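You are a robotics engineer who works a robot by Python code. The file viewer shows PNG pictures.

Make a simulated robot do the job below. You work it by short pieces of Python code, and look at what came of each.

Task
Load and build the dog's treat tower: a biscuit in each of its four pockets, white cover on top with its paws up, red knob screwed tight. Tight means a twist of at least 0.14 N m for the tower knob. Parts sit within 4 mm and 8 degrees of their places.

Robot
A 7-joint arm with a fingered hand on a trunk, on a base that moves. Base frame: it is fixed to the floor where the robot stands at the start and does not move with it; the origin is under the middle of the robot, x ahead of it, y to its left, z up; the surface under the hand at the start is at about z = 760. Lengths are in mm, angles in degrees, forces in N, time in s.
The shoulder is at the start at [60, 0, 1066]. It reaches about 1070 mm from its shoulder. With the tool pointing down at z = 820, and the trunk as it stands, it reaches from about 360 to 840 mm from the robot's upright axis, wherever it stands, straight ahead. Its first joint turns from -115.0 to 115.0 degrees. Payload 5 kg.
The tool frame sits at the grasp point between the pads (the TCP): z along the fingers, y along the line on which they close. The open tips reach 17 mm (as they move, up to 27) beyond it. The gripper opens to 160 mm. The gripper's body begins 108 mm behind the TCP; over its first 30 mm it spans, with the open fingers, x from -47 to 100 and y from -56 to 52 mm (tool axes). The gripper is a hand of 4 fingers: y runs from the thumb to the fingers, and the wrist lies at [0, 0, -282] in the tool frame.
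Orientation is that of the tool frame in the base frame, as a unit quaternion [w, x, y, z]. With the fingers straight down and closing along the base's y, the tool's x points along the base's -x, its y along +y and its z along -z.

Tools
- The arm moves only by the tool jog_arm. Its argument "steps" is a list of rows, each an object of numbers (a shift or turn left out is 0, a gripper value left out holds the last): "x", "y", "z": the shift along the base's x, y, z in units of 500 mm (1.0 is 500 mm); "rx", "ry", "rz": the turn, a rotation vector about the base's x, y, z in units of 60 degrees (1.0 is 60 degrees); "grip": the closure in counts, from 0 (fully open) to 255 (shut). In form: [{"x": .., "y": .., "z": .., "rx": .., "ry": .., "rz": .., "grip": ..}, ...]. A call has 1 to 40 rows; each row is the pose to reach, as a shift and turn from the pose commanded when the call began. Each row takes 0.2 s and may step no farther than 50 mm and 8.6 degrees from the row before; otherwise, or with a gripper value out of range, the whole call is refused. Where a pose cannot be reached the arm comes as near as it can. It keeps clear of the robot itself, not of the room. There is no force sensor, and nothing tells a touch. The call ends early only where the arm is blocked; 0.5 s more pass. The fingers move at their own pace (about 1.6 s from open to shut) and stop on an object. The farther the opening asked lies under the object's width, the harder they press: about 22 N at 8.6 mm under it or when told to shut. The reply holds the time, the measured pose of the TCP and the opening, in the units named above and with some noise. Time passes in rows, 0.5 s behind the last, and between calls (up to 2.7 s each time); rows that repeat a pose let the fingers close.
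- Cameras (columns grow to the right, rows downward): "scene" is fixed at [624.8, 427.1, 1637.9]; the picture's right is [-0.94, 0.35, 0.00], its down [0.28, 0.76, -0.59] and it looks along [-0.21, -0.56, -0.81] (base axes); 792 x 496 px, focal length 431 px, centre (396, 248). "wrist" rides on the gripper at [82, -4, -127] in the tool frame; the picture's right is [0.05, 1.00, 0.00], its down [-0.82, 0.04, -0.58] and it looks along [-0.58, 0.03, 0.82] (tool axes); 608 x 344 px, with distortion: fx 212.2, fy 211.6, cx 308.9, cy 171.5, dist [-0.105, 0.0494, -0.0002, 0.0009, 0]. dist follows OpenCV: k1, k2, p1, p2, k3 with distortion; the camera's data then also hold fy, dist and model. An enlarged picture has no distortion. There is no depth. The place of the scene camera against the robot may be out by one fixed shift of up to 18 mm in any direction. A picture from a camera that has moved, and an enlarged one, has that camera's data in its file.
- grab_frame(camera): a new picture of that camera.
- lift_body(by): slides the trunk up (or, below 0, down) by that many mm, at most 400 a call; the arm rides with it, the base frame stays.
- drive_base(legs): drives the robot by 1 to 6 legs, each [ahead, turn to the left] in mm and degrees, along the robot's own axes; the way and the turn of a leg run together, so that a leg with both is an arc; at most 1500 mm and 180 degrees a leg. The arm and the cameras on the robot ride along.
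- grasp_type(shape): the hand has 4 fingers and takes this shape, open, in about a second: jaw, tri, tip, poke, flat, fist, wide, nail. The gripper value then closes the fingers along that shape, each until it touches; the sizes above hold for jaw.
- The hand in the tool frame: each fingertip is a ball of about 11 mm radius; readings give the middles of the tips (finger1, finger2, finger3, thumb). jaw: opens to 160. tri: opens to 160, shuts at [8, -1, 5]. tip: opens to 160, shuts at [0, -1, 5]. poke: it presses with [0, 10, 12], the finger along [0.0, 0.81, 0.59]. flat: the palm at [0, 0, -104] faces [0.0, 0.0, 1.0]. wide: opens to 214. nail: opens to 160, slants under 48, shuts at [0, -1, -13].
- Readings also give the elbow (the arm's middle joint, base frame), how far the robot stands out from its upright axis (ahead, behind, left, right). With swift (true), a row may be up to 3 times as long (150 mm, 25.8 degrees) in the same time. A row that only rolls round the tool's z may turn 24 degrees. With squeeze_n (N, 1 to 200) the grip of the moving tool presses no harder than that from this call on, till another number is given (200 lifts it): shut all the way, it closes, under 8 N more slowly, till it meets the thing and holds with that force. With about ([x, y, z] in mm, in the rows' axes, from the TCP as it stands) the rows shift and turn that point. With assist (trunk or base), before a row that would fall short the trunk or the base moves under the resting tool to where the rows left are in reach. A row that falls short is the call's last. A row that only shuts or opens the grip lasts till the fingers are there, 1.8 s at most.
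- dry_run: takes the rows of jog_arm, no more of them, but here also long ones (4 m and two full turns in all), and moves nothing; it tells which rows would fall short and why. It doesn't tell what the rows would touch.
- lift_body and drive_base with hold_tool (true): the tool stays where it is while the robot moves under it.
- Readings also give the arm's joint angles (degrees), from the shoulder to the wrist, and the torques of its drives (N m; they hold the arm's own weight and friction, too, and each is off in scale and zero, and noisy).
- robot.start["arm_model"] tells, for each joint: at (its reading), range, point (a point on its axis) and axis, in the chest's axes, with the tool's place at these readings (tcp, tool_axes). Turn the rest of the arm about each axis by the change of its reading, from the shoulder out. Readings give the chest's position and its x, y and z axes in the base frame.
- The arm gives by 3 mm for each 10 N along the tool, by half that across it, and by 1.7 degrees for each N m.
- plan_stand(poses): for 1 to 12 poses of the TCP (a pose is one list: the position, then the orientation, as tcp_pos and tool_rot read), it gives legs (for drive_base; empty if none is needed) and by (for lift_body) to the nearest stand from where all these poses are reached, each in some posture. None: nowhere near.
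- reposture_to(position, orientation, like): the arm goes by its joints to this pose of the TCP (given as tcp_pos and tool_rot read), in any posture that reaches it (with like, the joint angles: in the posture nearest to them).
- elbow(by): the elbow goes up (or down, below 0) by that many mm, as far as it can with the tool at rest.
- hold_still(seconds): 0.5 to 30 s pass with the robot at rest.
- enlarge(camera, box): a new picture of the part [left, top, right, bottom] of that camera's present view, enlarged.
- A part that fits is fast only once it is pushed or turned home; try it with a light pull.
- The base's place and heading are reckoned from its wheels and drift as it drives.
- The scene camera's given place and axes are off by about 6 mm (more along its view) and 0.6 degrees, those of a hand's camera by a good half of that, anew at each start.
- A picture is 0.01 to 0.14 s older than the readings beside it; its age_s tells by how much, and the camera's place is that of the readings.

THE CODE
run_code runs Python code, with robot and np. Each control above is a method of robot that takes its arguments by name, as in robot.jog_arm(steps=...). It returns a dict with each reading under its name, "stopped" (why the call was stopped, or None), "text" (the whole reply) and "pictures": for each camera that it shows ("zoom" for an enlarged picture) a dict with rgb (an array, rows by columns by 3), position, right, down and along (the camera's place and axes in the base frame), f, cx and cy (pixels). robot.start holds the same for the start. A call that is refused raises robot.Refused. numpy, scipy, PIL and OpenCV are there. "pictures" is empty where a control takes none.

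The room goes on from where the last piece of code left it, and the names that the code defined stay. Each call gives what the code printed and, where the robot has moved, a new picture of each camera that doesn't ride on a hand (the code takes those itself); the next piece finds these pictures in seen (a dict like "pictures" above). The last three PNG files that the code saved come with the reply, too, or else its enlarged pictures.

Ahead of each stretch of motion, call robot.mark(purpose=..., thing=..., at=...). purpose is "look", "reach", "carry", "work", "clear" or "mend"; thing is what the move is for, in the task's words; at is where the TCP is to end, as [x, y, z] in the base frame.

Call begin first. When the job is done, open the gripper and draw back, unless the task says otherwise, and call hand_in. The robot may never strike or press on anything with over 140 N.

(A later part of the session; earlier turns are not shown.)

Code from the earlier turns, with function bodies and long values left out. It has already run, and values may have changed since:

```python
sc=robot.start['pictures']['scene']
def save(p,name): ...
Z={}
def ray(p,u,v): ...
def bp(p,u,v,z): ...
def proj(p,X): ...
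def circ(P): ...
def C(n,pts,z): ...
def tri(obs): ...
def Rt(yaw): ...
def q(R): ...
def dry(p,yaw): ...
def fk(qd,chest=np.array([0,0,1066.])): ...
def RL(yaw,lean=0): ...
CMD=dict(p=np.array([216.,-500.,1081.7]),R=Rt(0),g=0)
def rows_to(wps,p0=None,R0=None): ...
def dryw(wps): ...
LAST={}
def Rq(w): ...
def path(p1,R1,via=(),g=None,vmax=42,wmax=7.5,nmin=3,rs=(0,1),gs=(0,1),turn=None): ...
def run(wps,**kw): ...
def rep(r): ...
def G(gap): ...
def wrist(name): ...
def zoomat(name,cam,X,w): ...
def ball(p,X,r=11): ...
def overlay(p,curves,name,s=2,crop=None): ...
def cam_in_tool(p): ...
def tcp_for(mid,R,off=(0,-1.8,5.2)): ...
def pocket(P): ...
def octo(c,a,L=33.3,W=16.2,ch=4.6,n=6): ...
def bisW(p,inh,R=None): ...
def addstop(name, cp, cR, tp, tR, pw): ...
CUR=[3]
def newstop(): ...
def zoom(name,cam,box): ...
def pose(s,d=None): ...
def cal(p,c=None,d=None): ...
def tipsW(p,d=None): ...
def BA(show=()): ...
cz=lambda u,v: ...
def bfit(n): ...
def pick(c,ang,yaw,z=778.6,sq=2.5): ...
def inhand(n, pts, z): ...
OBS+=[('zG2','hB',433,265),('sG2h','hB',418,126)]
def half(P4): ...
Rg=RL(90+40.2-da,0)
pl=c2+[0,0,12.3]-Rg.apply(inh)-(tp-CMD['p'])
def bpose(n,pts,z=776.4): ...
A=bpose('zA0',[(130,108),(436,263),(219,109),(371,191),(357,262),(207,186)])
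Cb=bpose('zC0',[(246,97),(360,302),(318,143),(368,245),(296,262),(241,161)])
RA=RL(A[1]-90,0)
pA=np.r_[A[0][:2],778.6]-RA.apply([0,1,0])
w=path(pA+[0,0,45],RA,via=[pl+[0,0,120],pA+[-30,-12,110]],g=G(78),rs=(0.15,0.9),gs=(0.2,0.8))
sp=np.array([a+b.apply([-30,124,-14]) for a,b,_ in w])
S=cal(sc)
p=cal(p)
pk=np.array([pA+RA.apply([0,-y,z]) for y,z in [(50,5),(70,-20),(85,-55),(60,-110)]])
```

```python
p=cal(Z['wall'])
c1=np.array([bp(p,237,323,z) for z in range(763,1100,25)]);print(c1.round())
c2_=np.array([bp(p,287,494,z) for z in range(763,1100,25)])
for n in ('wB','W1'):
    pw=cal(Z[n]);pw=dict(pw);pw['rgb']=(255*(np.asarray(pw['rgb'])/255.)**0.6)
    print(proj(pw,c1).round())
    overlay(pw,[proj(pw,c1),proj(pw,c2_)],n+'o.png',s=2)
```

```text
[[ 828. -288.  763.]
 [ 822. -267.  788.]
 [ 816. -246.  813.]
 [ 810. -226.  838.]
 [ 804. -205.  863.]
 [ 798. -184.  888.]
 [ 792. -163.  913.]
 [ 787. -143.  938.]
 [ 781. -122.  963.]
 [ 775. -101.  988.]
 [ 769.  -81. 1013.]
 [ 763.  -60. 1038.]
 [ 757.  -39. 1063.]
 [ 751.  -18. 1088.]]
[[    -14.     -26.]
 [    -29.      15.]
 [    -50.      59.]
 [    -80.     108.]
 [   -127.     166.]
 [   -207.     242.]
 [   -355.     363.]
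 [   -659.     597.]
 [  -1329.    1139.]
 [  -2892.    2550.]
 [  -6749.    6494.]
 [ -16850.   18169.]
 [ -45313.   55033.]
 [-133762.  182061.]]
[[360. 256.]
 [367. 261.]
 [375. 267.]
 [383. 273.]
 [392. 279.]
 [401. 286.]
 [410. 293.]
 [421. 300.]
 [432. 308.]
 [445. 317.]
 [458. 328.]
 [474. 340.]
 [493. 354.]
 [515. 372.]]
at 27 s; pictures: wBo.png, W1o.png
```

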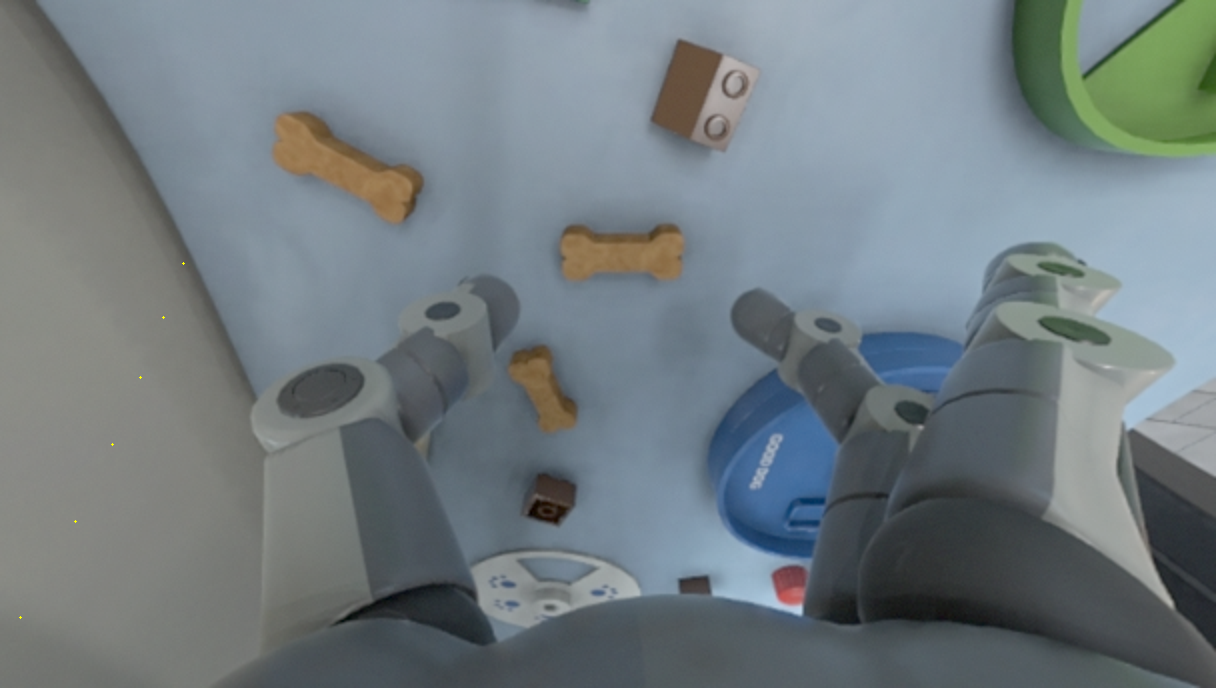

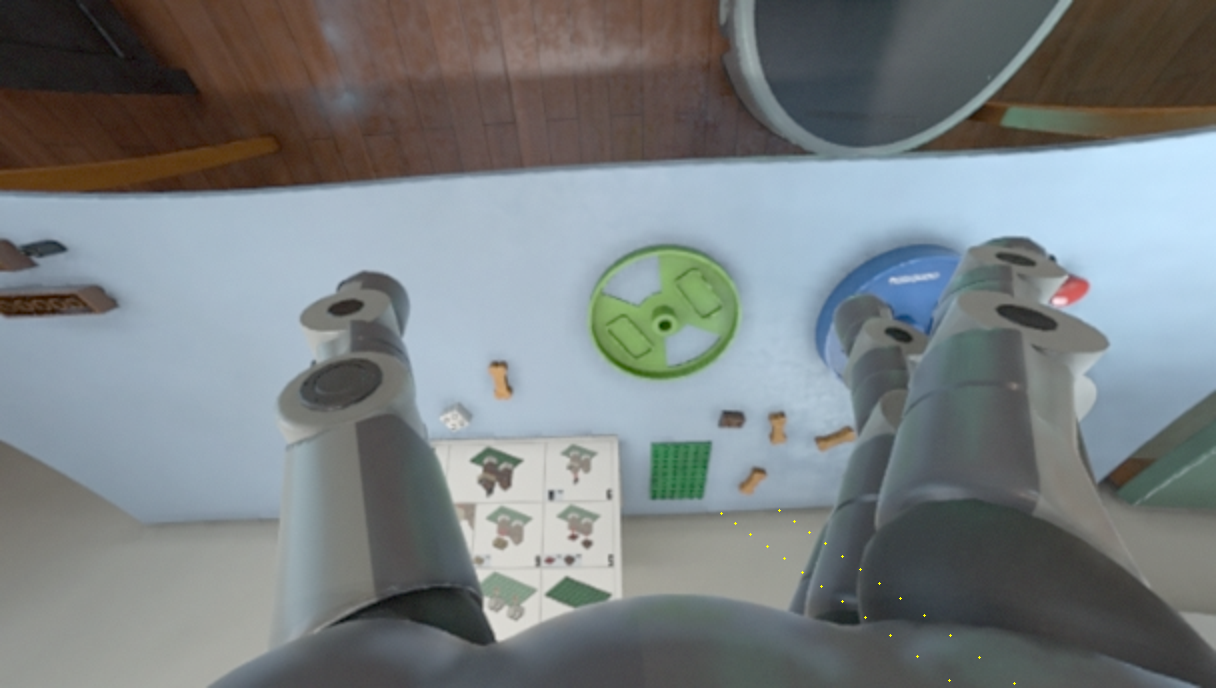

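```python
run(w);newstop()
zoom('zA','wrist',[268,112,358,163]);zoomat('sA','scene',(720,-254,790),70);wrist('wA');Z['wA'].update(cam='wrist',stop=CUR[0])
```

```text
t 30.5 stopped None tcp [ 722.4 -253.4  824.3] err [1.209 1.152 0.7  ] rot err [-0.069  0.091  0.346] gap 75.7
  tips [[29.9, 121.6, -12.3], [0.2, 48.7, 6.4], [-29.9, 124.9, -14.7], [0.4, -50.0, 4.1]] 
  q [2.0, 61.7, -39.2, 61.3, 13.6, 80.8, 134.0] tau [-0.18, -48.73, -4.69, -12.29, -0.01, -0.02, -0.03] chest [-0.2, 1.5, 1066.6]
at 30 s; pictures: scene, zA.png, sA.png, wA.png
```

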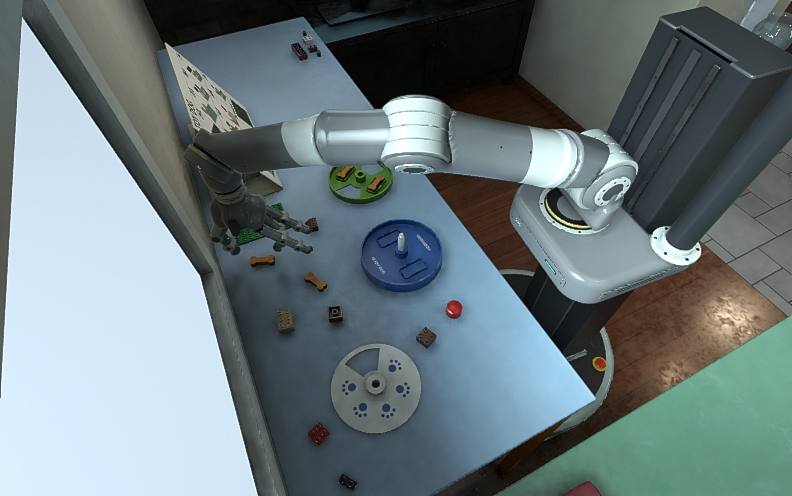

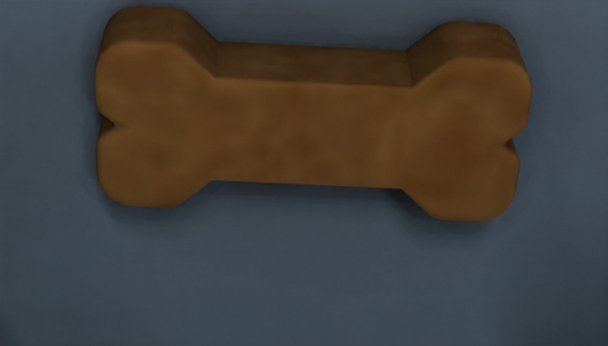

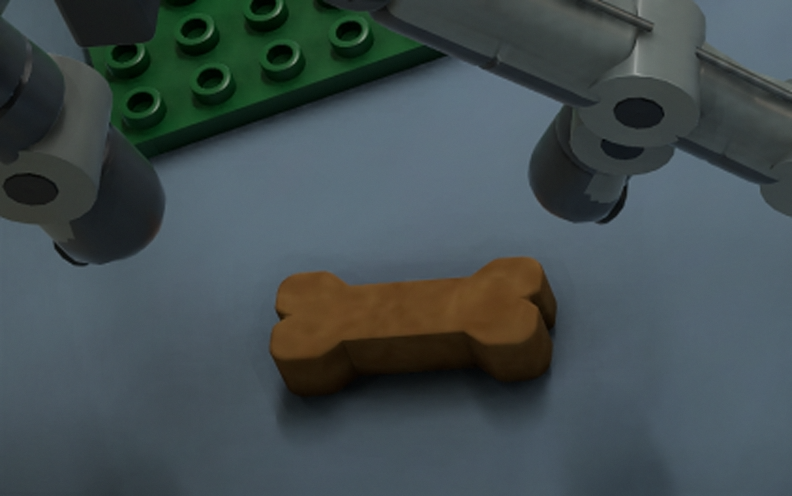

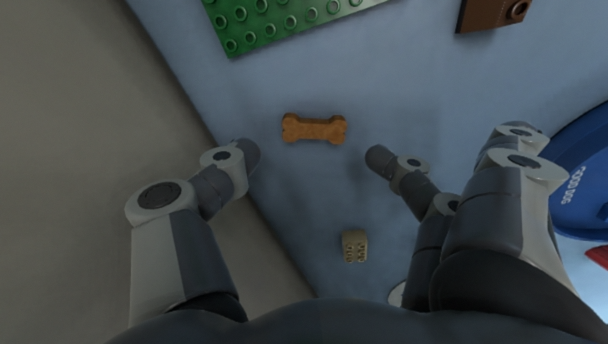

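```python
za=[(116,125),(506,141),(216,77),(414,87),(402,189),(211,181)];sa=[(286,318),(524,298),(348,288),(471,276),(466,331),(342,341)];z0=[(130,108),(436,263),(219,109),(371,191),(357,262),(207,186)]
for k,a,b,c in zip(('n1','n2','w1','w2','w3','w4'),za,sa,z0): OBS+=[('zA','A'+k,*a),('sA','A'+k,*b),('zA0','A'+k,*c)]
F=BA(('A',));print(bfit('A'),pose(CUR[0])[0]-CMD['p'])
zoom('sP1','scene',[370,225,416,254]);zoom('sP2','scene',[390,254,436,283]);zoom('sPost','scene',[378,229,426,260])
```

```text
{'wrist': array([-2.41 ,  2.291, -0.184, -0.023, -0.377,  0.308]), 'scene': array([ 7.028,  8.519, -5.114,  0.46 , -0.231,  0.785])} cost 18.635614393500774 95
An1 [ 745.844 -261.054  776.486]
An2 [ 695.534 -247.102  776.622]
Aw1 [ 731.447 -264.562  775.869]
Aw2 [ 706.034 -257.486  776.6  ]
Aw3 [ 709.923 -243.212  776.419]
Aw4 [ 735.422 -250.425  776.384]
  stop d [-0.019 -0.197 -0.114 -0.011 -0.001  0.009]
(array([ 720.701, -253.974,  776.396]), np.float64(164.41022592691203)) [1.022 0.353 0.27 ]
at 30 s; pictures: sP1.png, sP2.png, sPost.png
```

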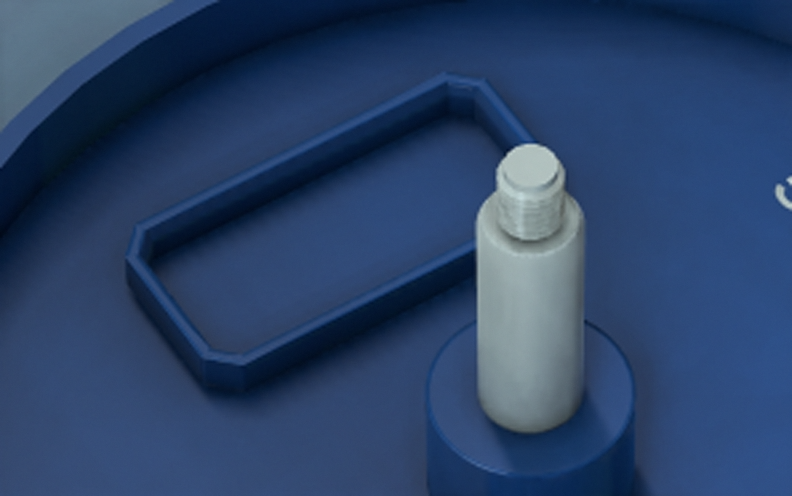

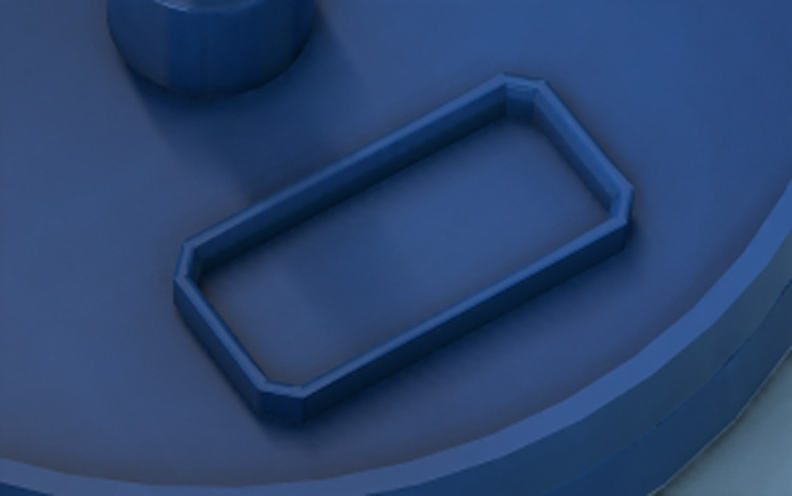

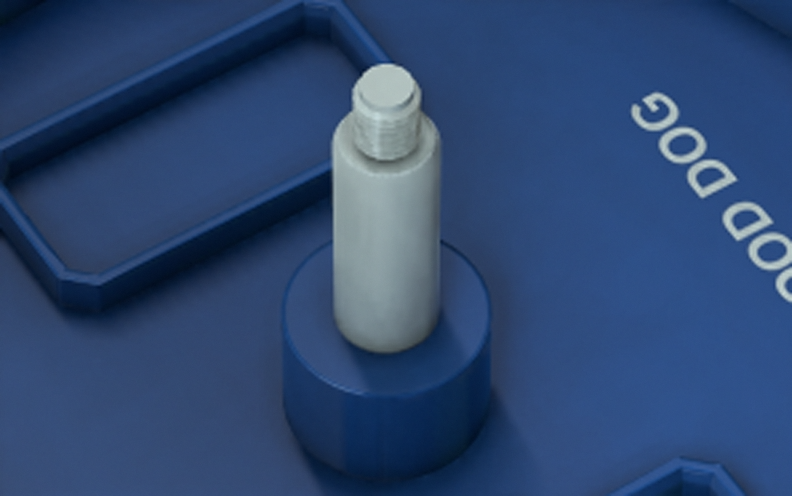

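```python
pick((720.7-0.6,-254.0-0.2),164.4,74.3,z=778.5)
zoom('zA3','wrist',[262,115,372,177]);zoomat('sA3','scene',(720,-254,780),70)
p1c=[(445,71),(485,80),None,None,(245,362),(206,359),(127,262),(135,224)]
p2c=[(502,72),(544,80),(632,187),(626,226),(304,397),(261,391),(174,281),(184,243)]
for z in (778,782,786):
    P2=pocket([bp(cal(Z['sP2']),u,v,z) for u,v in p2c]);print(z,P2[:2])
    P=np.array([bp(cal(Z['sP1']),*p1c[i],z) for i in (0,1,6,7)]);P1=half(P);print(P1,(P1[0]+P2[0])/2)
Sb=cal(Z['blue'])
print('bottom',circ([bp(Sb,u,v,762.5) for u,v in [(400,456),(300,434),(222,377),(500,433),(570,380)]]))
for z in (792,796,800): print('rim',z,circ([bp(Sb,u,v,z) for u,v in [(185,243),(400,71),(612,245),(400,417),(250,124),(550,124)]]))
Sp=cal(Z['sPost'])
for z in (794,798,802): print('hub',z,circ([bp(Sp,u,v,z) for u,v in [(283,320),(491,316),(387,396),(313,372),(462,372),(322,250),(455,251)]]))
for z in (850,855,860): print('top',z,bp(Sp,385,86,z))
for z in (840,845,850): print('shoulder',z,bp(Sp,387,135,z))
```

```text
t 32.6 stopped None tcp [ 719.9 -254.5  778.4] err [-1.163 -0.029 -0.1  ] rot err [-0.069  0.091  0.173] gap 55.3
  tips [[29.7, 116.9, -8.8], [0.6, 37.5, 4.9], [-30.4, 115.8, -6.9], [0.4, -39.3, 4.4]] 
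  q [2.3, 64.8, -38.0, 62.2, 16.7, 76.1, 134.8] tau [-0.11, -48.42, -4.72, -11.6, 0.04, -0.06, 0.02] chest [-0.2, 1.5, 1066.6]
778 (array([383.494, -95.209, 778.   ]), np.float64(11.28150101829371))
(array([ 404.511, -202.32 ,  778.   ]), np.float64(11.678522537809926), np.float64(67.41219968619576)) [ 394.003 -148.764  778.   ]
782 (array([384.603, -92.722, 782.   ]), np.float64(11.281501018293682))
(array([ 405.509, -199.271,  782.   ]), np.float64(11.67852253781001), np.float64(67.09827775241517)) [ 395.056 -145.996  782.   ]
786 (array([385.712, -90.235, 786.   ]), np.float64(11.28150101829371))
(array([ 406.507, -196.221,  786.   ]), np.float64(11.678522537809926), np.float64(66.78435581863474)) [ 396.11  -143.228  786.   ]
bottom (array([ 396.661, -142.811]), np.float64(98.96146623217423), np.float64(0.5962731768094471))
rim 792 (array([ 395.059, -145.139]), np.float64(99.65122818501759), np.float64(1.2064217522711687))
rim 796 (array([ 396.132, -142.375]), np.float64(99.17948835780982), np.float64(1.2007106616813275))
rim 800 (array([ 397.205, -139.611]), np.float64(98.70774853060267), np.float64(1.194999571090193))
hub 794 (array([ 394.179, -147.857]), np.float64(15.807547121547522), np.float64(0.1681659422398436))
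hub 798 (array([ 395.259, -145.073]), np.float64(15.732538091988896), np.float64(0.16736797119579805))
hub 802 (array([ 396.338, -142.289]), np.float64(15.657529062146018), np.float64(0.1665700018403502))
top 850 [ 394.568 -147.554  850.   ]
top 855 [ 396.011 -143.828  855.   ]
top 860 [ 397.453 -140.103  860.   ]
shoulder 840 [ 394.754 -146.307  840.   ]
shoulder 845 [ 396.178 -142.636  845.   ]
shoulder 850 [ 397.601 -138.965  850.   ]
at 33 s; pictures: scene, zA3.png, sA3.png
```

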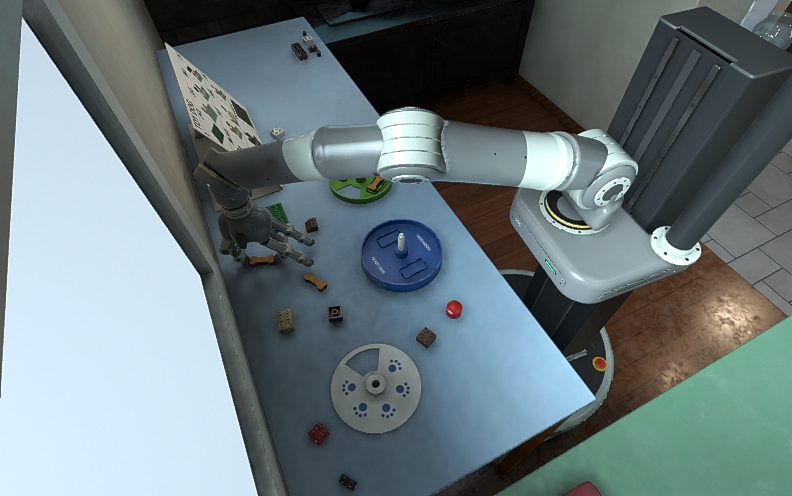

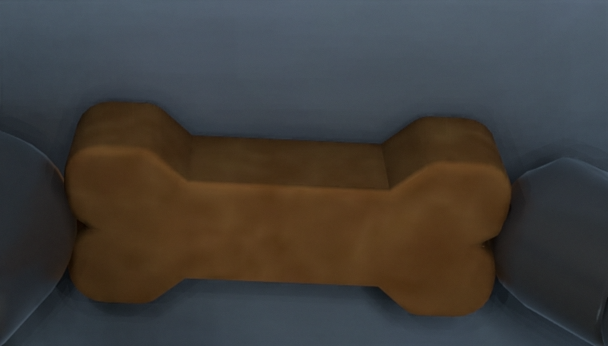

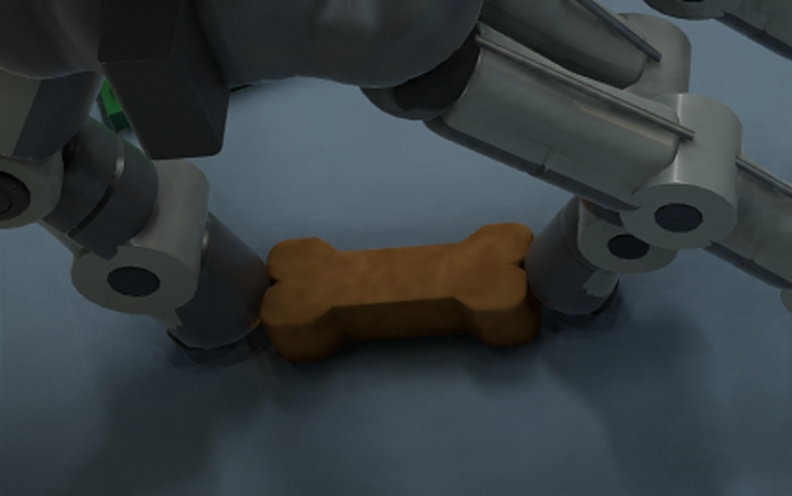

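```python
inh,da,ln=inhand('zA3',[(95,228),(481,244),(189,182),(388,190),(381,287),(185,279)],776.4);print(inh,da,ln)
Rg=RL(90+11.5-da,0)
pl=np.array([406.6,-195.8,786.5+12.3])-Rg.apply(inh)
robot.mark(purpose='carry',thing='biscuit',at=[float(v) for v in pl])
p0=CMD['p']
w=path(pl+[0,0,30],Rg,via=[p0+[0,0,110],pl+[10,-14,115]],vmax=38,rs=(0.1,0.6))
def clear_post(w,tips,top=857):
    m=1e9
    for (a,R,_),(a2,R2,_) in zip(w[:-1],w[1:]):
      for f in (0,.33,.66):
        for t,base in zip(tips,[(30,30,-104),(0,30,-104),(-30,30,-104),(0,-40,-104)]):
            for s in np.linspace(0,1,8):
                l=np.array(t)*(1-s)+np.array(base)*s
                X=(a+R.apply(l))*(1-f)+(a2+R2.apply(l))*f
                d=np.hypot(np.hypot(X[0]-396.3,X[1]+142.8),max(0,X[2]-top))-8-13
                m=min(m,d)
    return m
print(len(w),clear_post(w,LAST['fingertips']),dryw(w))
run(w);newstop()
zoom('zP1','wrist',[255,92,379,177]);zoomat('sP1h','scene',(406,-196,805),70);wrist('wP1');Z['wP1'].update(cam='wrist',stop=CUR[0])
```

```text
[0.274 0.556 2.674] -0.1951367319303086 51.21220808476824
15 43.88275621037377 every row is in reach
fingertips at the last pose, as now bent (base frame): [[299.0, -249.0, 839.0], [370.0, -203.0, 825.0], [289.0, -189.0, 838.0], [446.0, -187.0, 828.0]]
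t 36.1 stopped None tcp [ 406.6 -196.6  833.3] err [-0.489 -1.181  1.826] rot err [0.161 0.017 0.073] gap 54.6
  tips [[30.0, 113.2, -6.3], [0.6, 37.5, 4.9], [-29.4, 113.7, -6.5], [0.4, -39.3, 4.4]] 
  q [-6.4, 21.9, -39.7, 130.0, 13.8, 41.1, 106.1] tau [-0.99, -22.95, -1.85, -10.0, -0.07, 0.05, 0.0] chest [-0.2, 1.4, 1066.9]
at 36 s; pictures: scene, zP1.png, sP1h.png, wP1.png
```

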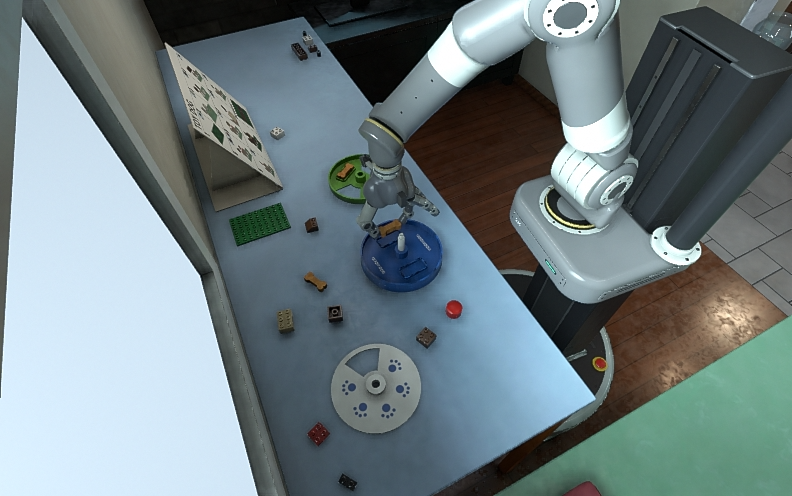

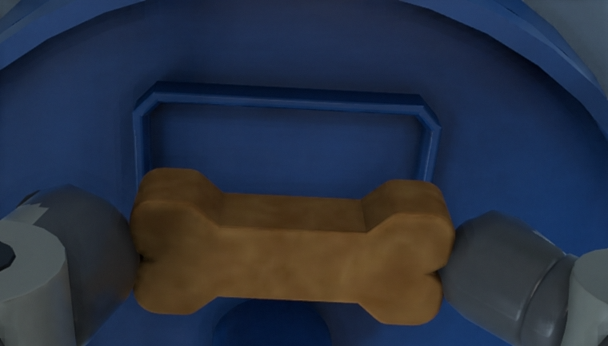

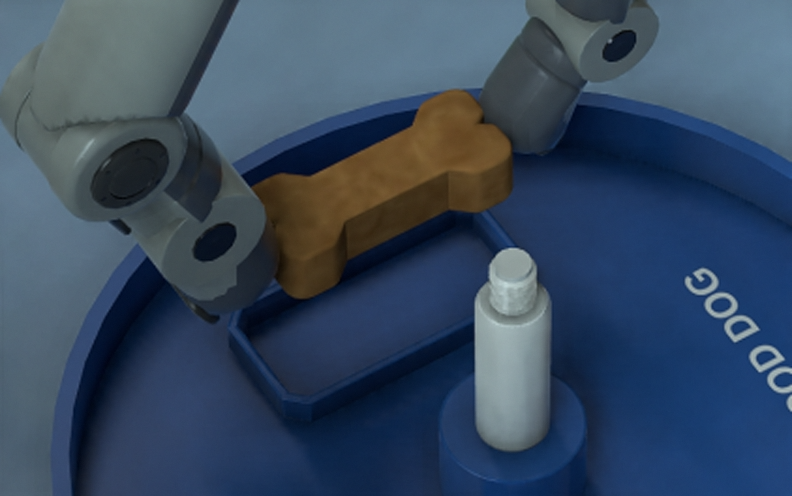

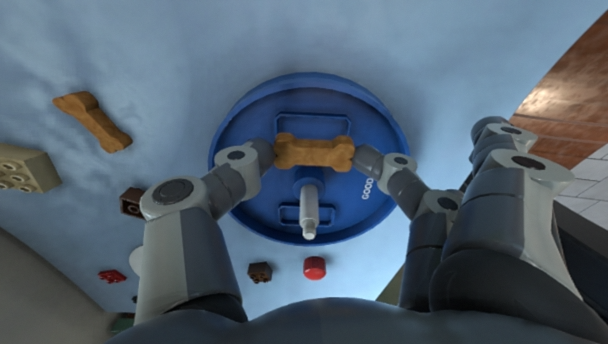

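```python
zoom('zPost','wrist',[250,170,370,245]);zoom('zKnob','wrist',[285,250,345,286]);zoom('zC1','wrist',[40,85,160,158])
```

```text
at 36 s; pictures: zPost.png, zKnob.png, zC1.png
```

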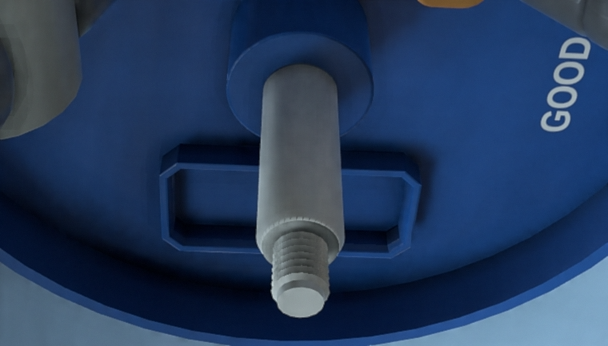

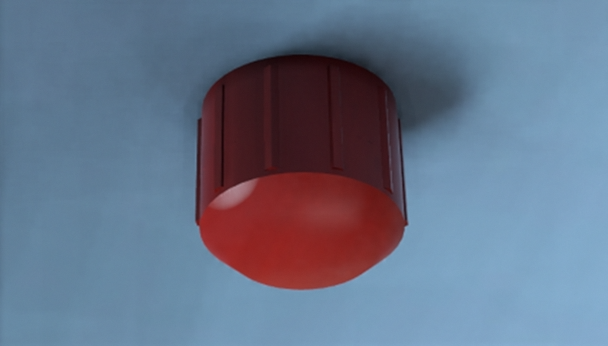

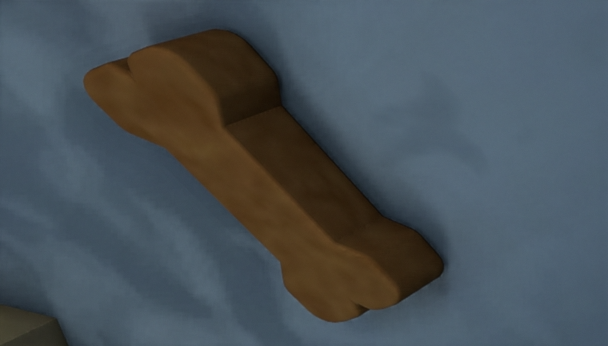

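```python
for i,b in {0:(423,106),1:(441,128),6:(133,113),7:(155,92)}.items(): OBS+=[('sP1',f'p1{i}',*p1c[i]),('zP1',f'p1{i}',*b)]
for i,b in enumerate([(405,171),(421,186),(410,247),(391,259),(180,251),(162,238),(160,176),(179,163)]): OBS+=[('sP2',f'p2{i}',*p2c[i]),('zPost',f'p2{i}',*b)]
OBS+=[('sPost','post',385,86),('sP1','post',530,166),('zPost','post',301,301),('zP1','hA',437,271),('sP1h','hA',482,124),('zP1','hAw3',362,304),('sP1h','hAw3',448,170),('zP1','hAw4',218,297),('sP1h','hAw4',344,221)]
F=BA(('p1','post','hA'))
c1,a1,l1=half([F['p10'],F['p11'],F['p16'],F['p17']]);print(c1,a1,l1);P2=pocket([F[f'p2{i}'] for i in range(8)]);print(P2[:2],(P2[0]+c1)/2)
tp,R=pose(CUR[0]);print('hA tool',R.inv().apply(np.array([F['hA'],F['hAw3'],F['hAw4']])-tp),'off',tp-CMD['p'])
print(inhand('zP1',[(152,258),(437,271),(220,226),(366,233),(362,304),(218,297)],tp[2]-2.6))
```

```text
{'wrist': array([-2.54 ,  2.298, -0.191, -0.024, -0.35 ,  0.33 ]), 'scene': array([ 7.242,  7.926, -5.181,  0.431, -0.243,  0.789])} cost 20.058622159173748 113
hA [ 380.563 -201.66   829.269]
hAw3 [ 392.016 -191.77   829.894]
hAw4 [ 418.092 -186.604  829.879]
p10 [ 382.187 -217.016  787.542]
p11 [ 376.719 -213.228  787.217]
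p16 [ 441.843 -199.863  786.634]
p17 [ 438.177 -205.938  787.37 ]
post [ 396.429 -142.53   856.835]
  stop d [-0.014  0.049 -0.046 -0.002  0.02  -0.004]
[ 406.972 -195.337  787.191] 11.40992825720241 66.48373903392584
(array([386.094, -89.412, 787.417]), np.float64(11.272818825580487)) [ 396.533 -142.374  787.304]
hA tool [[  0.546  27.106   2.615]
 [ -6.814  13.883   2.009]
 [ -6.575 -12.699   2.034]] off [-0.096 -0.206  0.421]
(array([0.525, 0.787, 2.599]), np.float64(-0.5666678001775024), np.float64(51.89290205035942))
at 36 s; pictures: none, as the robot has not moved
```

```python
inh=np.array([0.5,0.7,2.4]);da=-0.4
Rg=RL(90+11.35-da,0)
pl=np.r_[c1[:2],787.3+12.3]-Rg.apply(inh)-(tp-CMD['p'])
run(path(pl,Rg,vmax=10));newstop()
zoom('zP1b','wrist',[262,115,372,177]);zoomat('sP1b','scene',(406,-196,800),50)
```

```text
t 37.3 stopped None tcp [ 407.6 -195.4  800.6] err [-0.051 -0.902 -0.979] rot err [0.072 0.089 0.018] gap 54.6
  tips [[30.0, 113.2, -6.3], [0.6, 37.5, 4.9], [-29.4, 113.7, -6.5], [0.4, -39.3, 4.4]] 
  q [-3.2, 26.0, -35.9, 130.3, 20.0, 36.7, 103.3] tau [-0.32, -26.29, -2.43, -8.83, -0.03, -0.08, -0.03] chest [-0.2, 1.5, 1066.9]
at 37 s; pictures: scene, zP1b.png, sP1b.png
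```

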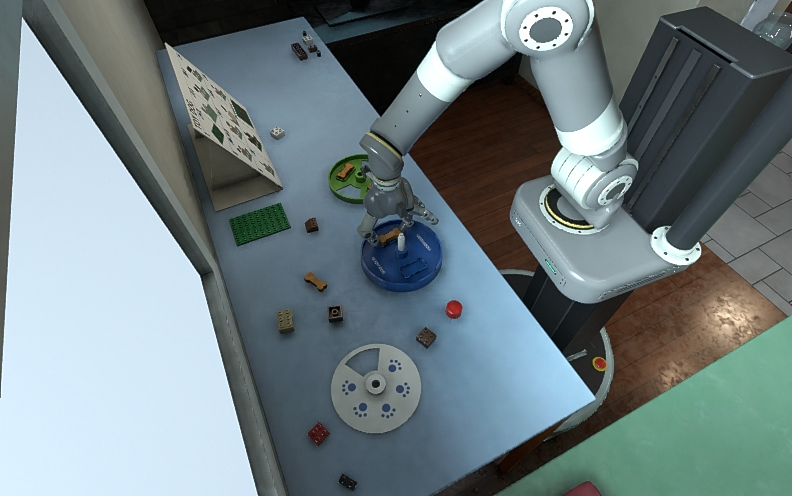

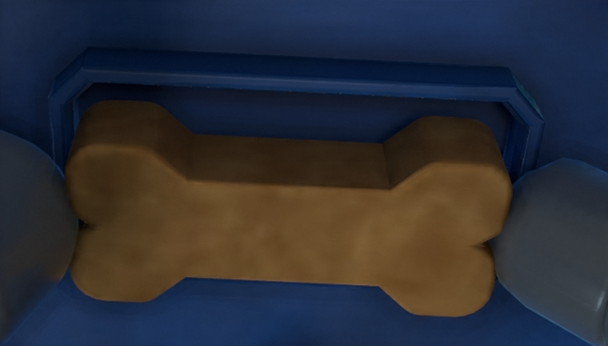

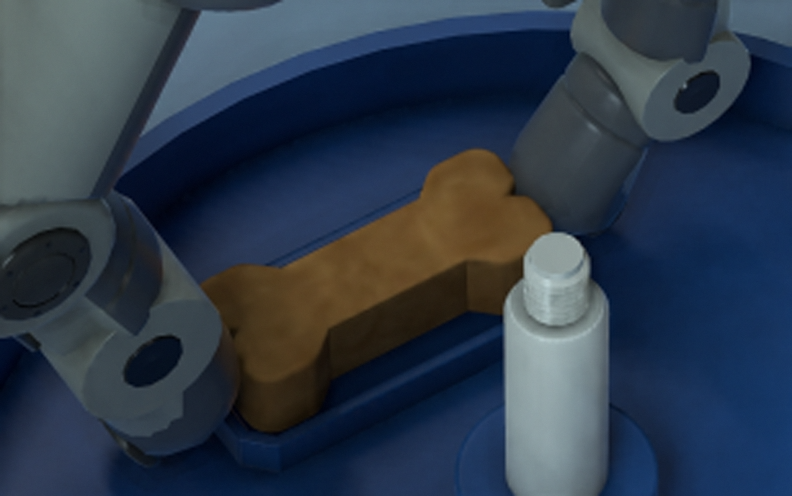

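```python
robot.mark(purpose='clear',thing='biscuit',at=[float(v) for v in pl+[0,0,60]])
run([(pl,Rg,G(68))])
zoom('zP1c','wrist',[205,105,415,224])
Cb=bpose('zC0',[(246,97),(360,302),(318,143),(368,245),(296,262),(241,161)]);print(Cb)
RC=RL(Cb[1]+90,0);pC=np.r_[Cb[0][:2],778.6]-RC.apply([0,1,0])
w=path(pC+[0,0,45],RC,via=[pl+[0,-3,120],pC+[-20,-10,110]],g=G(78),rs=(0.15,0.95),gs=(0.2,0.8),wmax=8.3)
print(len(w),clear_post([(CMD['p'],CMD['R'],0)]+w,LAST['fingertips']),dryw(w))
```

```text
t 38.7 stopped None tcp [ 407.7 -195.4  800.9] err [ 0.049 -0.902 -0.679] rot err [0.161 0.017 0.018] gap 66.6
  tips [[29.3, 124.1, -14.2], [-0.2, 43.6, 5.8], [-30.1, 123.2, -13.9], [0.2, -45.6, 4.0]] 
  q [-3.2, 25.9, -36.0, 130.4, 20.0, 36.7, 103.3] tau [0.28, -25.19, -1.8, -8.96, -0.13, -0.01, -0.08] chest [-0.2, 1.5, 1066.9]
(array([ 613.917, -146.558,  776.4  ]), np.float64(121.61315619476926), np.float64(52.85616275947072))
24 39.214207635091384 every row is in reach
fingertips at the last pose, as now bent (base frame): [[704.0, -236.0, 838.0], [637.0, -183.0, 818.0], [653.0, -267.0, 838.0], [589.0, -107.0, 820.0]]
at 39 s; pictures: scene, zP1c.png
```

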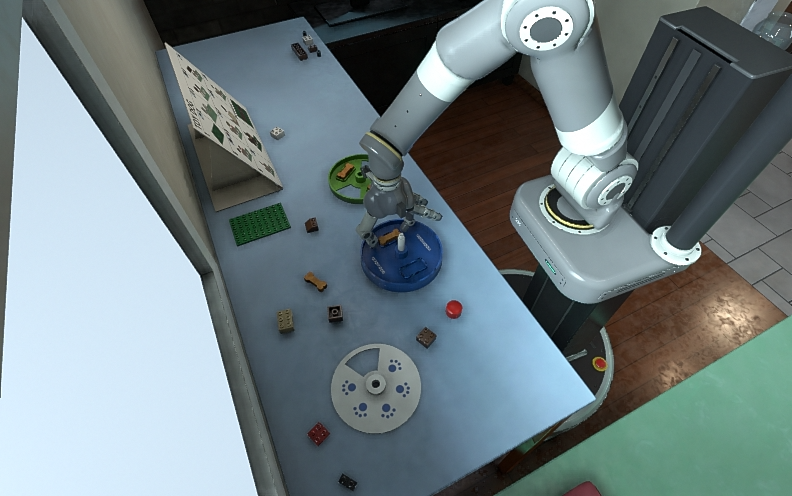

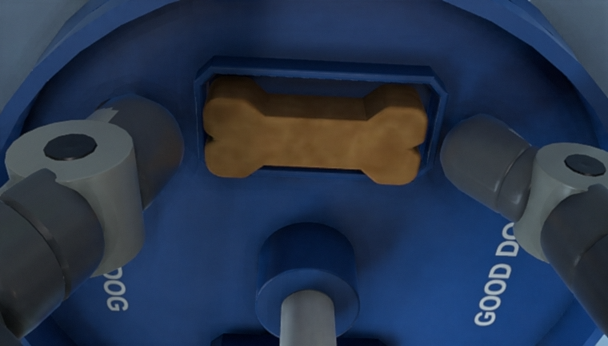

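```python
robot.mark(purpose='reach',thing='biscuit',at=[float(v) for v in pC])
run(w);newstop()
zoom('zC','wrist',[268,104,358,155]);zoomat('sC','scene',(614,-147,790),70);wrist('wC');Z['wC'].update(cam='wrist',stop=CUR[0])
```

```text
t 43.8 stopped None tcp [ 612.2 -146.4  822.7] err [-1.192 -0.693 -0.9  ] rot err [0.11  0.031 0.073] gap 75.8
  tips [[30.2, 123.6, -15.3], [0.4, 48.0, 6.3], [-29.5, 123.8, -15.6], [0.3, -50.3, 5.4]] 
  q [6.0, 37.5, -11.7, 97.5, -4.3, 53.7, 22.0] tau [-0.59, -39.98, -1.24, -12.36, 0.08, -0.09, -0.01] chest [-0.2, 1.5, 1066.9]
at 44 s; pictures: scene, zC.png, sC.png, wC.png
```

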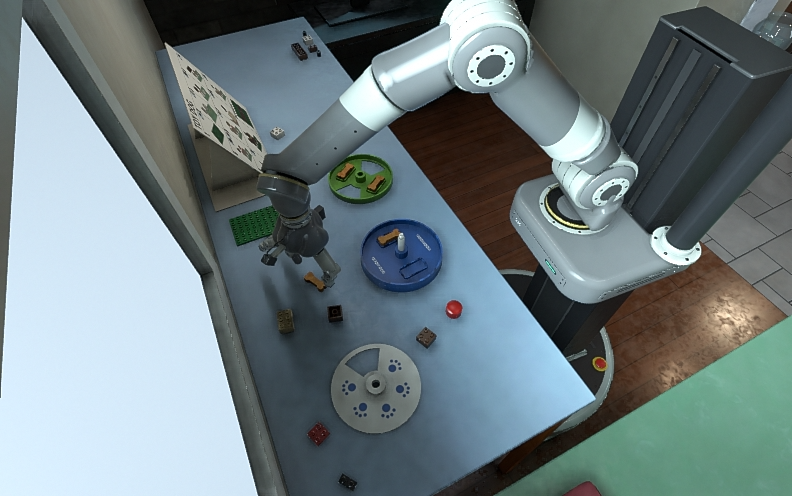

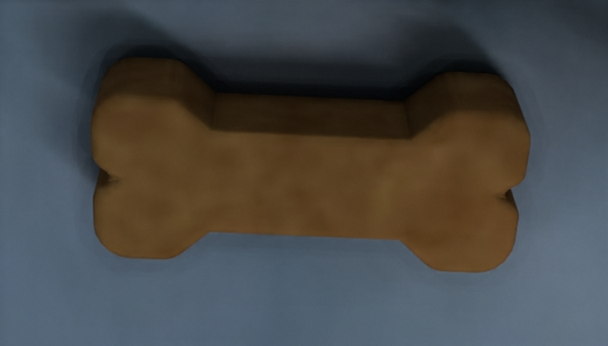

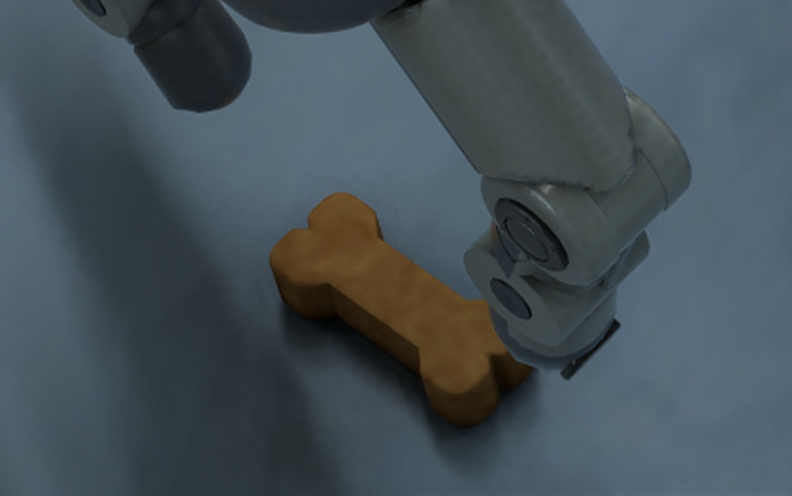

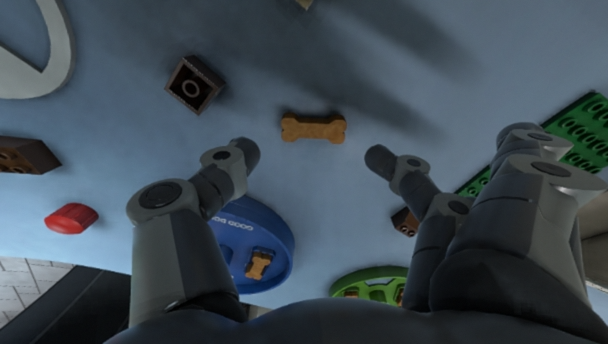

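```python
zc=[(112,179),(505,196),(210,128),(413,138),(400,239),(209,232)];s_=[(489,355),(309,229),(419,346),(329,283),(382,239),(470,301)];z0=[(360,302),(246,97),(296,262),(241,161),(318,143),(368,245)]
for k,a,b,c in zip(('n1','n2','w1','w2','w3','w4'),zc,s_,z0): OBS+=[('zC','C'+k,*a),('sC','C'+k,*b),('zC0','C'+k,*c)]
F=BA(('Cn',));cC,aC=bfit('C');off=pose(CUR[0])[0]-CMD['p'];print(cC,aC,off)
assert np.linalg.norm(cC[:2]-Cb[0][:2])<3
pick(cC[:2]-0.6*off[:2],aC,aC+90,z=778.7)
zoom('zC3','wrist',[262,115,372,177]);zoomat('sC3','scene',(614,-147,780),70)
```

```text
{'wrist': array([-2.574,  2.449, -0.076, -0.023, -0.337,  0.303]), 'scene': array([ 6.525,  8.355, -6.295,  0.441, -0.195,  0.769])} cost 23.939346207305128 131
Cn1 [ 599.976 -124.132  776.822]
Cn2 [ 627.727 -168.71   776.72 ]
  stop d [-0.097 -0.151 -0.08  -0.001  0.005  0.005]
[ 613.792 -146.354  776.489] 121.59155204915005 [-0.674 -0.137 -0.617]
t 46.0 stopped None tcp [ 614.4 -146.3  779.2] err [ 0.728 -0.881  0.5  ] rot err [-0.    -0.     0.095] gap 54.9
  tips [[30.8, 116.2, -8.0], [0.0, 38.0, 6.5], [-29.7, 116.9, -7.6], [0.0, -40.1, 3.7]] 
  q [6.5, 41.8, -10.9, 97.7, -1.8, 48.4, 22.9] tau [-0.69, -40.03, -1.9, -10.87, 0.01, -0.03, -0.04] chest [-0.3, 1.5, 1066.9]
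at 46 s; pictures: scene, zC3.png, sC3.png
```

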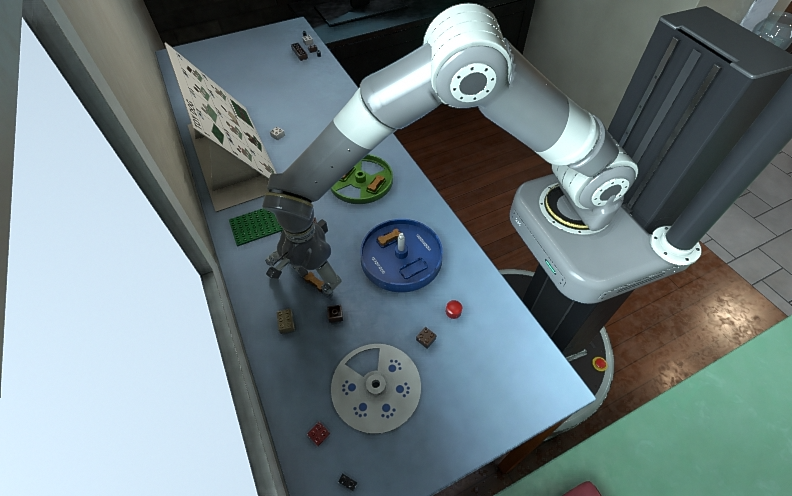

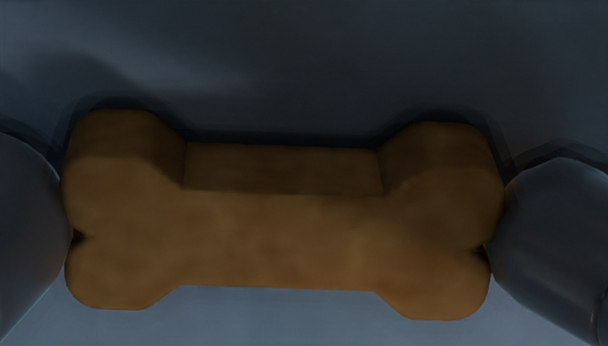

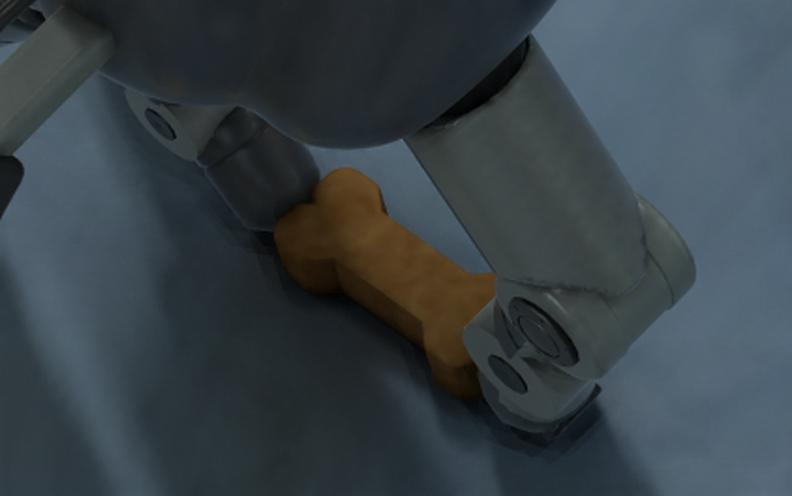

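```python
inh,da,ln=inhand('zC3',[(87,236),(474,248),(181,190),(384,196),(375,291),(180,285)],776.5);print(inh,da,ln)
P2=pocket([F[f'p2{i}'] for i in range(8)]);print(P2[:2],F['post'])
Rg=RL(90+P2[1]-da,0)
pl=np.r_[P2[0][:2],P2[0][2]+12.3]-Rg.apply(inh)
p0=CMD['p']
w=path(pl+[0,0,30],Rg,via=[p0+[0,0,130],pl+[10,14,125]],vmax=38,wmax=8.4,rs=(0.06,0.8))
print(len(w),clear_post([(CMD['p'],CMD['R'],0)]+w,LAST['fingertips']),dryw(w+[(pl,Rg)]))
print(np.array([np.r_[a,a+b.apply([30,116,-8])] for a,b,_ in w]).round())
```

```text
[-0.731 -0.304  2.423] 0.5339614706858614 51.384531159736184
(array([385.997, -89.096, 787.269]), np.float64(11.287152310190777)) [ 396.386 -142.278  856.757]
26 21.255312727171223 every row is in reach
fingertips at the last pose, as now bent (base frame): [[278.0, -141.0, 810.0], [349.0, -97.0, 796.0], [266.0, -82.0, 810.0], [425.0, -83.0, 798.0]]
[[ 614. -145.  780.  700. -229.  788.]
 [ 614. -145.  783.  700. -228.  791.]
 [ 613. -145.  789.  700. -228.  797.]
 [ 612. -145.  797.  698. -228.  805.]
 [ 610. -144.  807.  690. -233.  815.]
 [ 606. -143.  819.  676. -240.  827.]
 [ 599. -141.  832.  658. -245.  840.]
 [ 589. -138.  845.  633. -249.  853.]
 [ 577. -134.  857.  604. -251.  865.]
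 [ 563. -130.  868.  573. -249.  876.]
 [ 548. -125.  876.  541. -245.  884.]
 [ 532. -121.  883.  508. -238.  891.]
 [ 516. -116.  887.  475. -229.  895.]
 [ 499. -111.  890.  442. -217.  898.]
 [ 482. -106.  892.  411. -203.  900.]
 [ 464. -102.  891.  380. -187.  899.]
 [ 447.  -98.  889.  352. -170.  897.]
 [ 431.  -94.  884.  326. -152.  892.]
 [ 415.  -91.  877.  307. -142.  885.]
 [ 404.  -89.  868.  295. -140.  876.]
 [ 396.  -88.  858.  287. -139.  866.]
 [ 390.  -88.  849.  282. -139.  857.]
 [ 388.  -89.  842.  279. -140.  850.]
 [ 386.  -89.  836.  278. -140.  844.]
 [ 386.  -90.  833.  278. -141.  841.]
 [ 386.  -90.  832.  277. -141.  840.]]
at 46 s; pictures: scene
```

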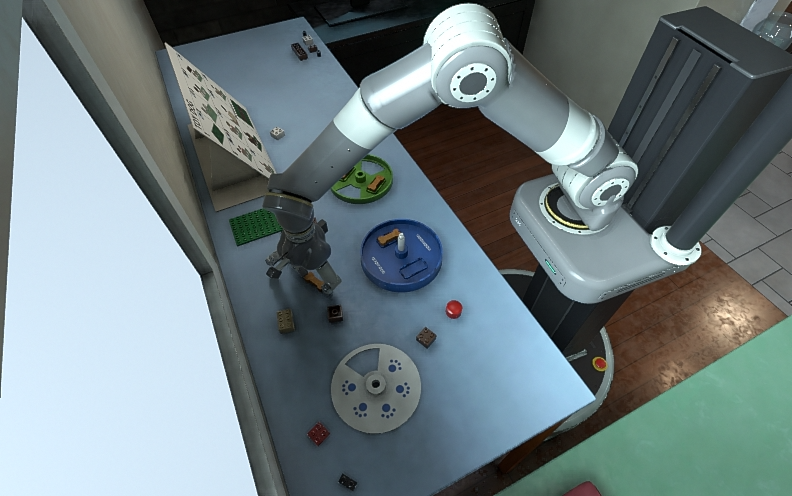

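```python
robot.mark(purpose='carry',thing='biscuit',at=[float(v) for v in pl])
run(w);newstop()
zoom('zP2','wrist',[255,92,379,177]);zoomat('sP2h','scene',(386,-89,805),70);zoom('zPost2','wrist',[260,10,380,110])
```

```text
t 51.5 stopped None tcp [387.  -90.4 833. ] err [ 1.165 -0.53   1.007] rot err [ 0.088 -0.073  0.12 ] gap 55.5
  tips [[30.2, 113.5, -5.7], [0.0, 38.0, 6.5], [-29.9, 113.4, -6.7], [0.0, -40.1, 3.7]] 
  q [-24.0, 14.5, -41.8, 140.0, 10.4, 35.4, 126.3] tau [-0.52, -18.64, -1.35, -8.91, -0.08, 0.06, -0.07] chest [-0.2, 1.5, 1066.9]
at 52 s; pictures: scene, zP2.png, sP2h.png, zPost2.png
```

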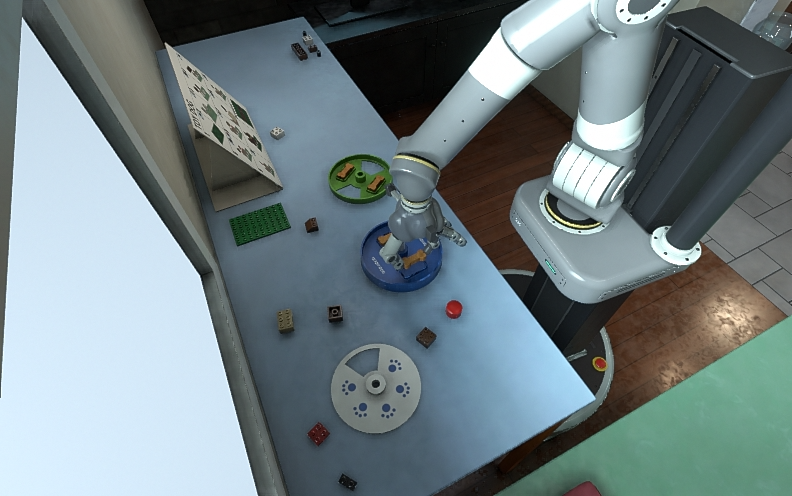

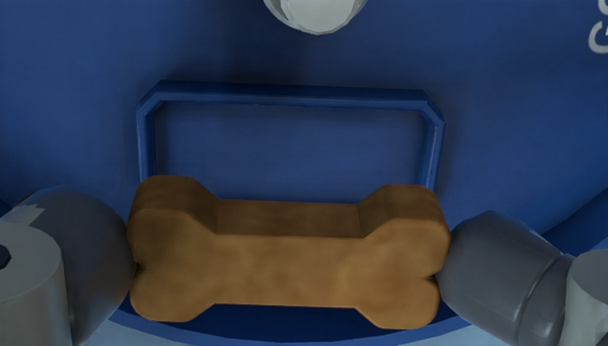

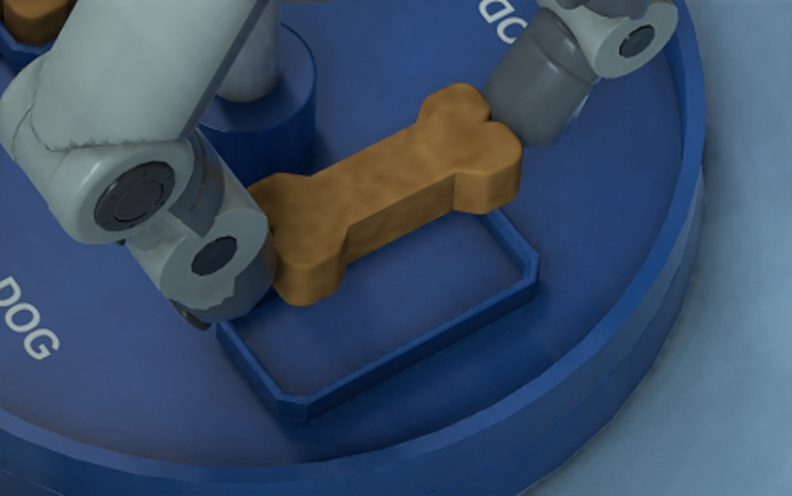

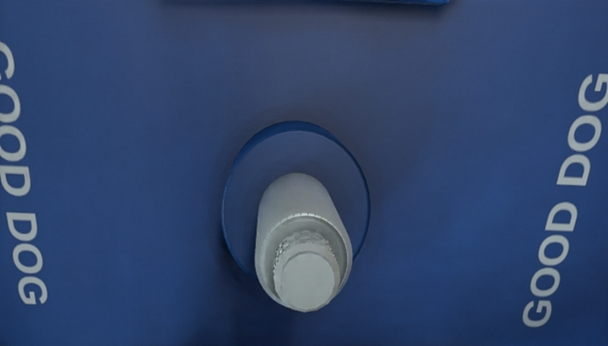

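```python
for i,b in {0:(426,100),1:(445,122),6:(137,110),7:(158,90)}.items(): OBS+=[('zP2',f'p2{i}',*b)]
OBS+=[('zPost2','post',307,282),('zP2','hC',432,277),('sP2h','hC',489,121),('zP2','hCw3',357,308),('sP2h','hCw3',455,171),('zP2','hCw4',214,303),('sP2h','hCw4',347,224)]
F=BA(('post','hC'))
P2=pocket([F[f'p2{i}'] for i in range(8)]);print(P2[:2],half([F['p20'],F['p21'],F['p26'],F['p27']]))
tp,R=pose(CUR[0]);print('hC tool',R.inv().apply(np.array([F['hC'],F['hCw3'],F['hCw4']])-tp),'off',tp-CMD['p'])
i2,da2,_=inhand('zP2',[(146,266),(432,277),(214,233),(362,238),(357,308),(214,303)],tp[2]-2.4);print(i2,da2)
inh=(inh+i2)/2;da=(da+da2)/2
Rg=RL(90+P2[1]-da,0)
pl2=np.r_[P2[0][:2],P2[0][2]+12.3]-Rg.apply(inh)-(tp-CMD['p']);print(pl2-pl)
assert np.linalg.norm(pl2-pl)<2.5
pl=pl2
run(path(pl,Rg,vmax=10));newstop()
zoom('zP2b','wrist',[262,115,372,177]);zoomat('sP2b','scene',(386,-89,800),50)
```

```text
{'wrist': array([-2.705,  2.539,  0.01 , -0.01 , -0.302,  0.306]), 'scene': array([ 6.44 ,  7.627, -6.368,  0.409, -0.188,  0.751])} cost 25.974850441793137 144
hC [360.683 -93.326 829.729]
hCw3 [372.22  -83.867 830.213]
hCw4 [398.228 -79.151 830.915]
post [ 396.321 -142.423  856.771]
  stop d [0.137 0.304 0.056 0.028 0.003 0.005]
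(array([385.855, -89.393, 787.1  ]), np.float64(11.221917107880131)) (array([385.814, -89.556, 787.009]), np.float64(11.528961877540155), np.float64(66.43103025438542))
hC tool [[ -0.852  26.132   2.427]
 [ -7.978  13.025   1.975]
 [ -7.731 -13.407   1.308]] off [0.673 0.607 0.198]
[-0.922 -0.101  2.402] 0.19201684858203444
[-0.696 -0.98  -0.378]
t 52.8 stopped None tcp [384.9 -89.6 801.6] err [-0.239  1.25  -0.015] rot err [ 0.088 -0.073  0.014] gap 55.5
  tips [[30.2, 113.5, -5.7], [0.0, 38.0, 6.5], [-29.9, 113.4, -6.7], [0.0, -40.1, 3.7]] 
  q [-18.9, 19.4, -36.6, 140.6, 19.3, 30.3, 120.7] tau [-0.12, -20.84, -1.1, -7.46, -0.03, 0.0, -0.06] chest [-0.2, 1.6, 1066.9]
at 53 s; pictures: scene, zP2b.png, sP2b.png
```

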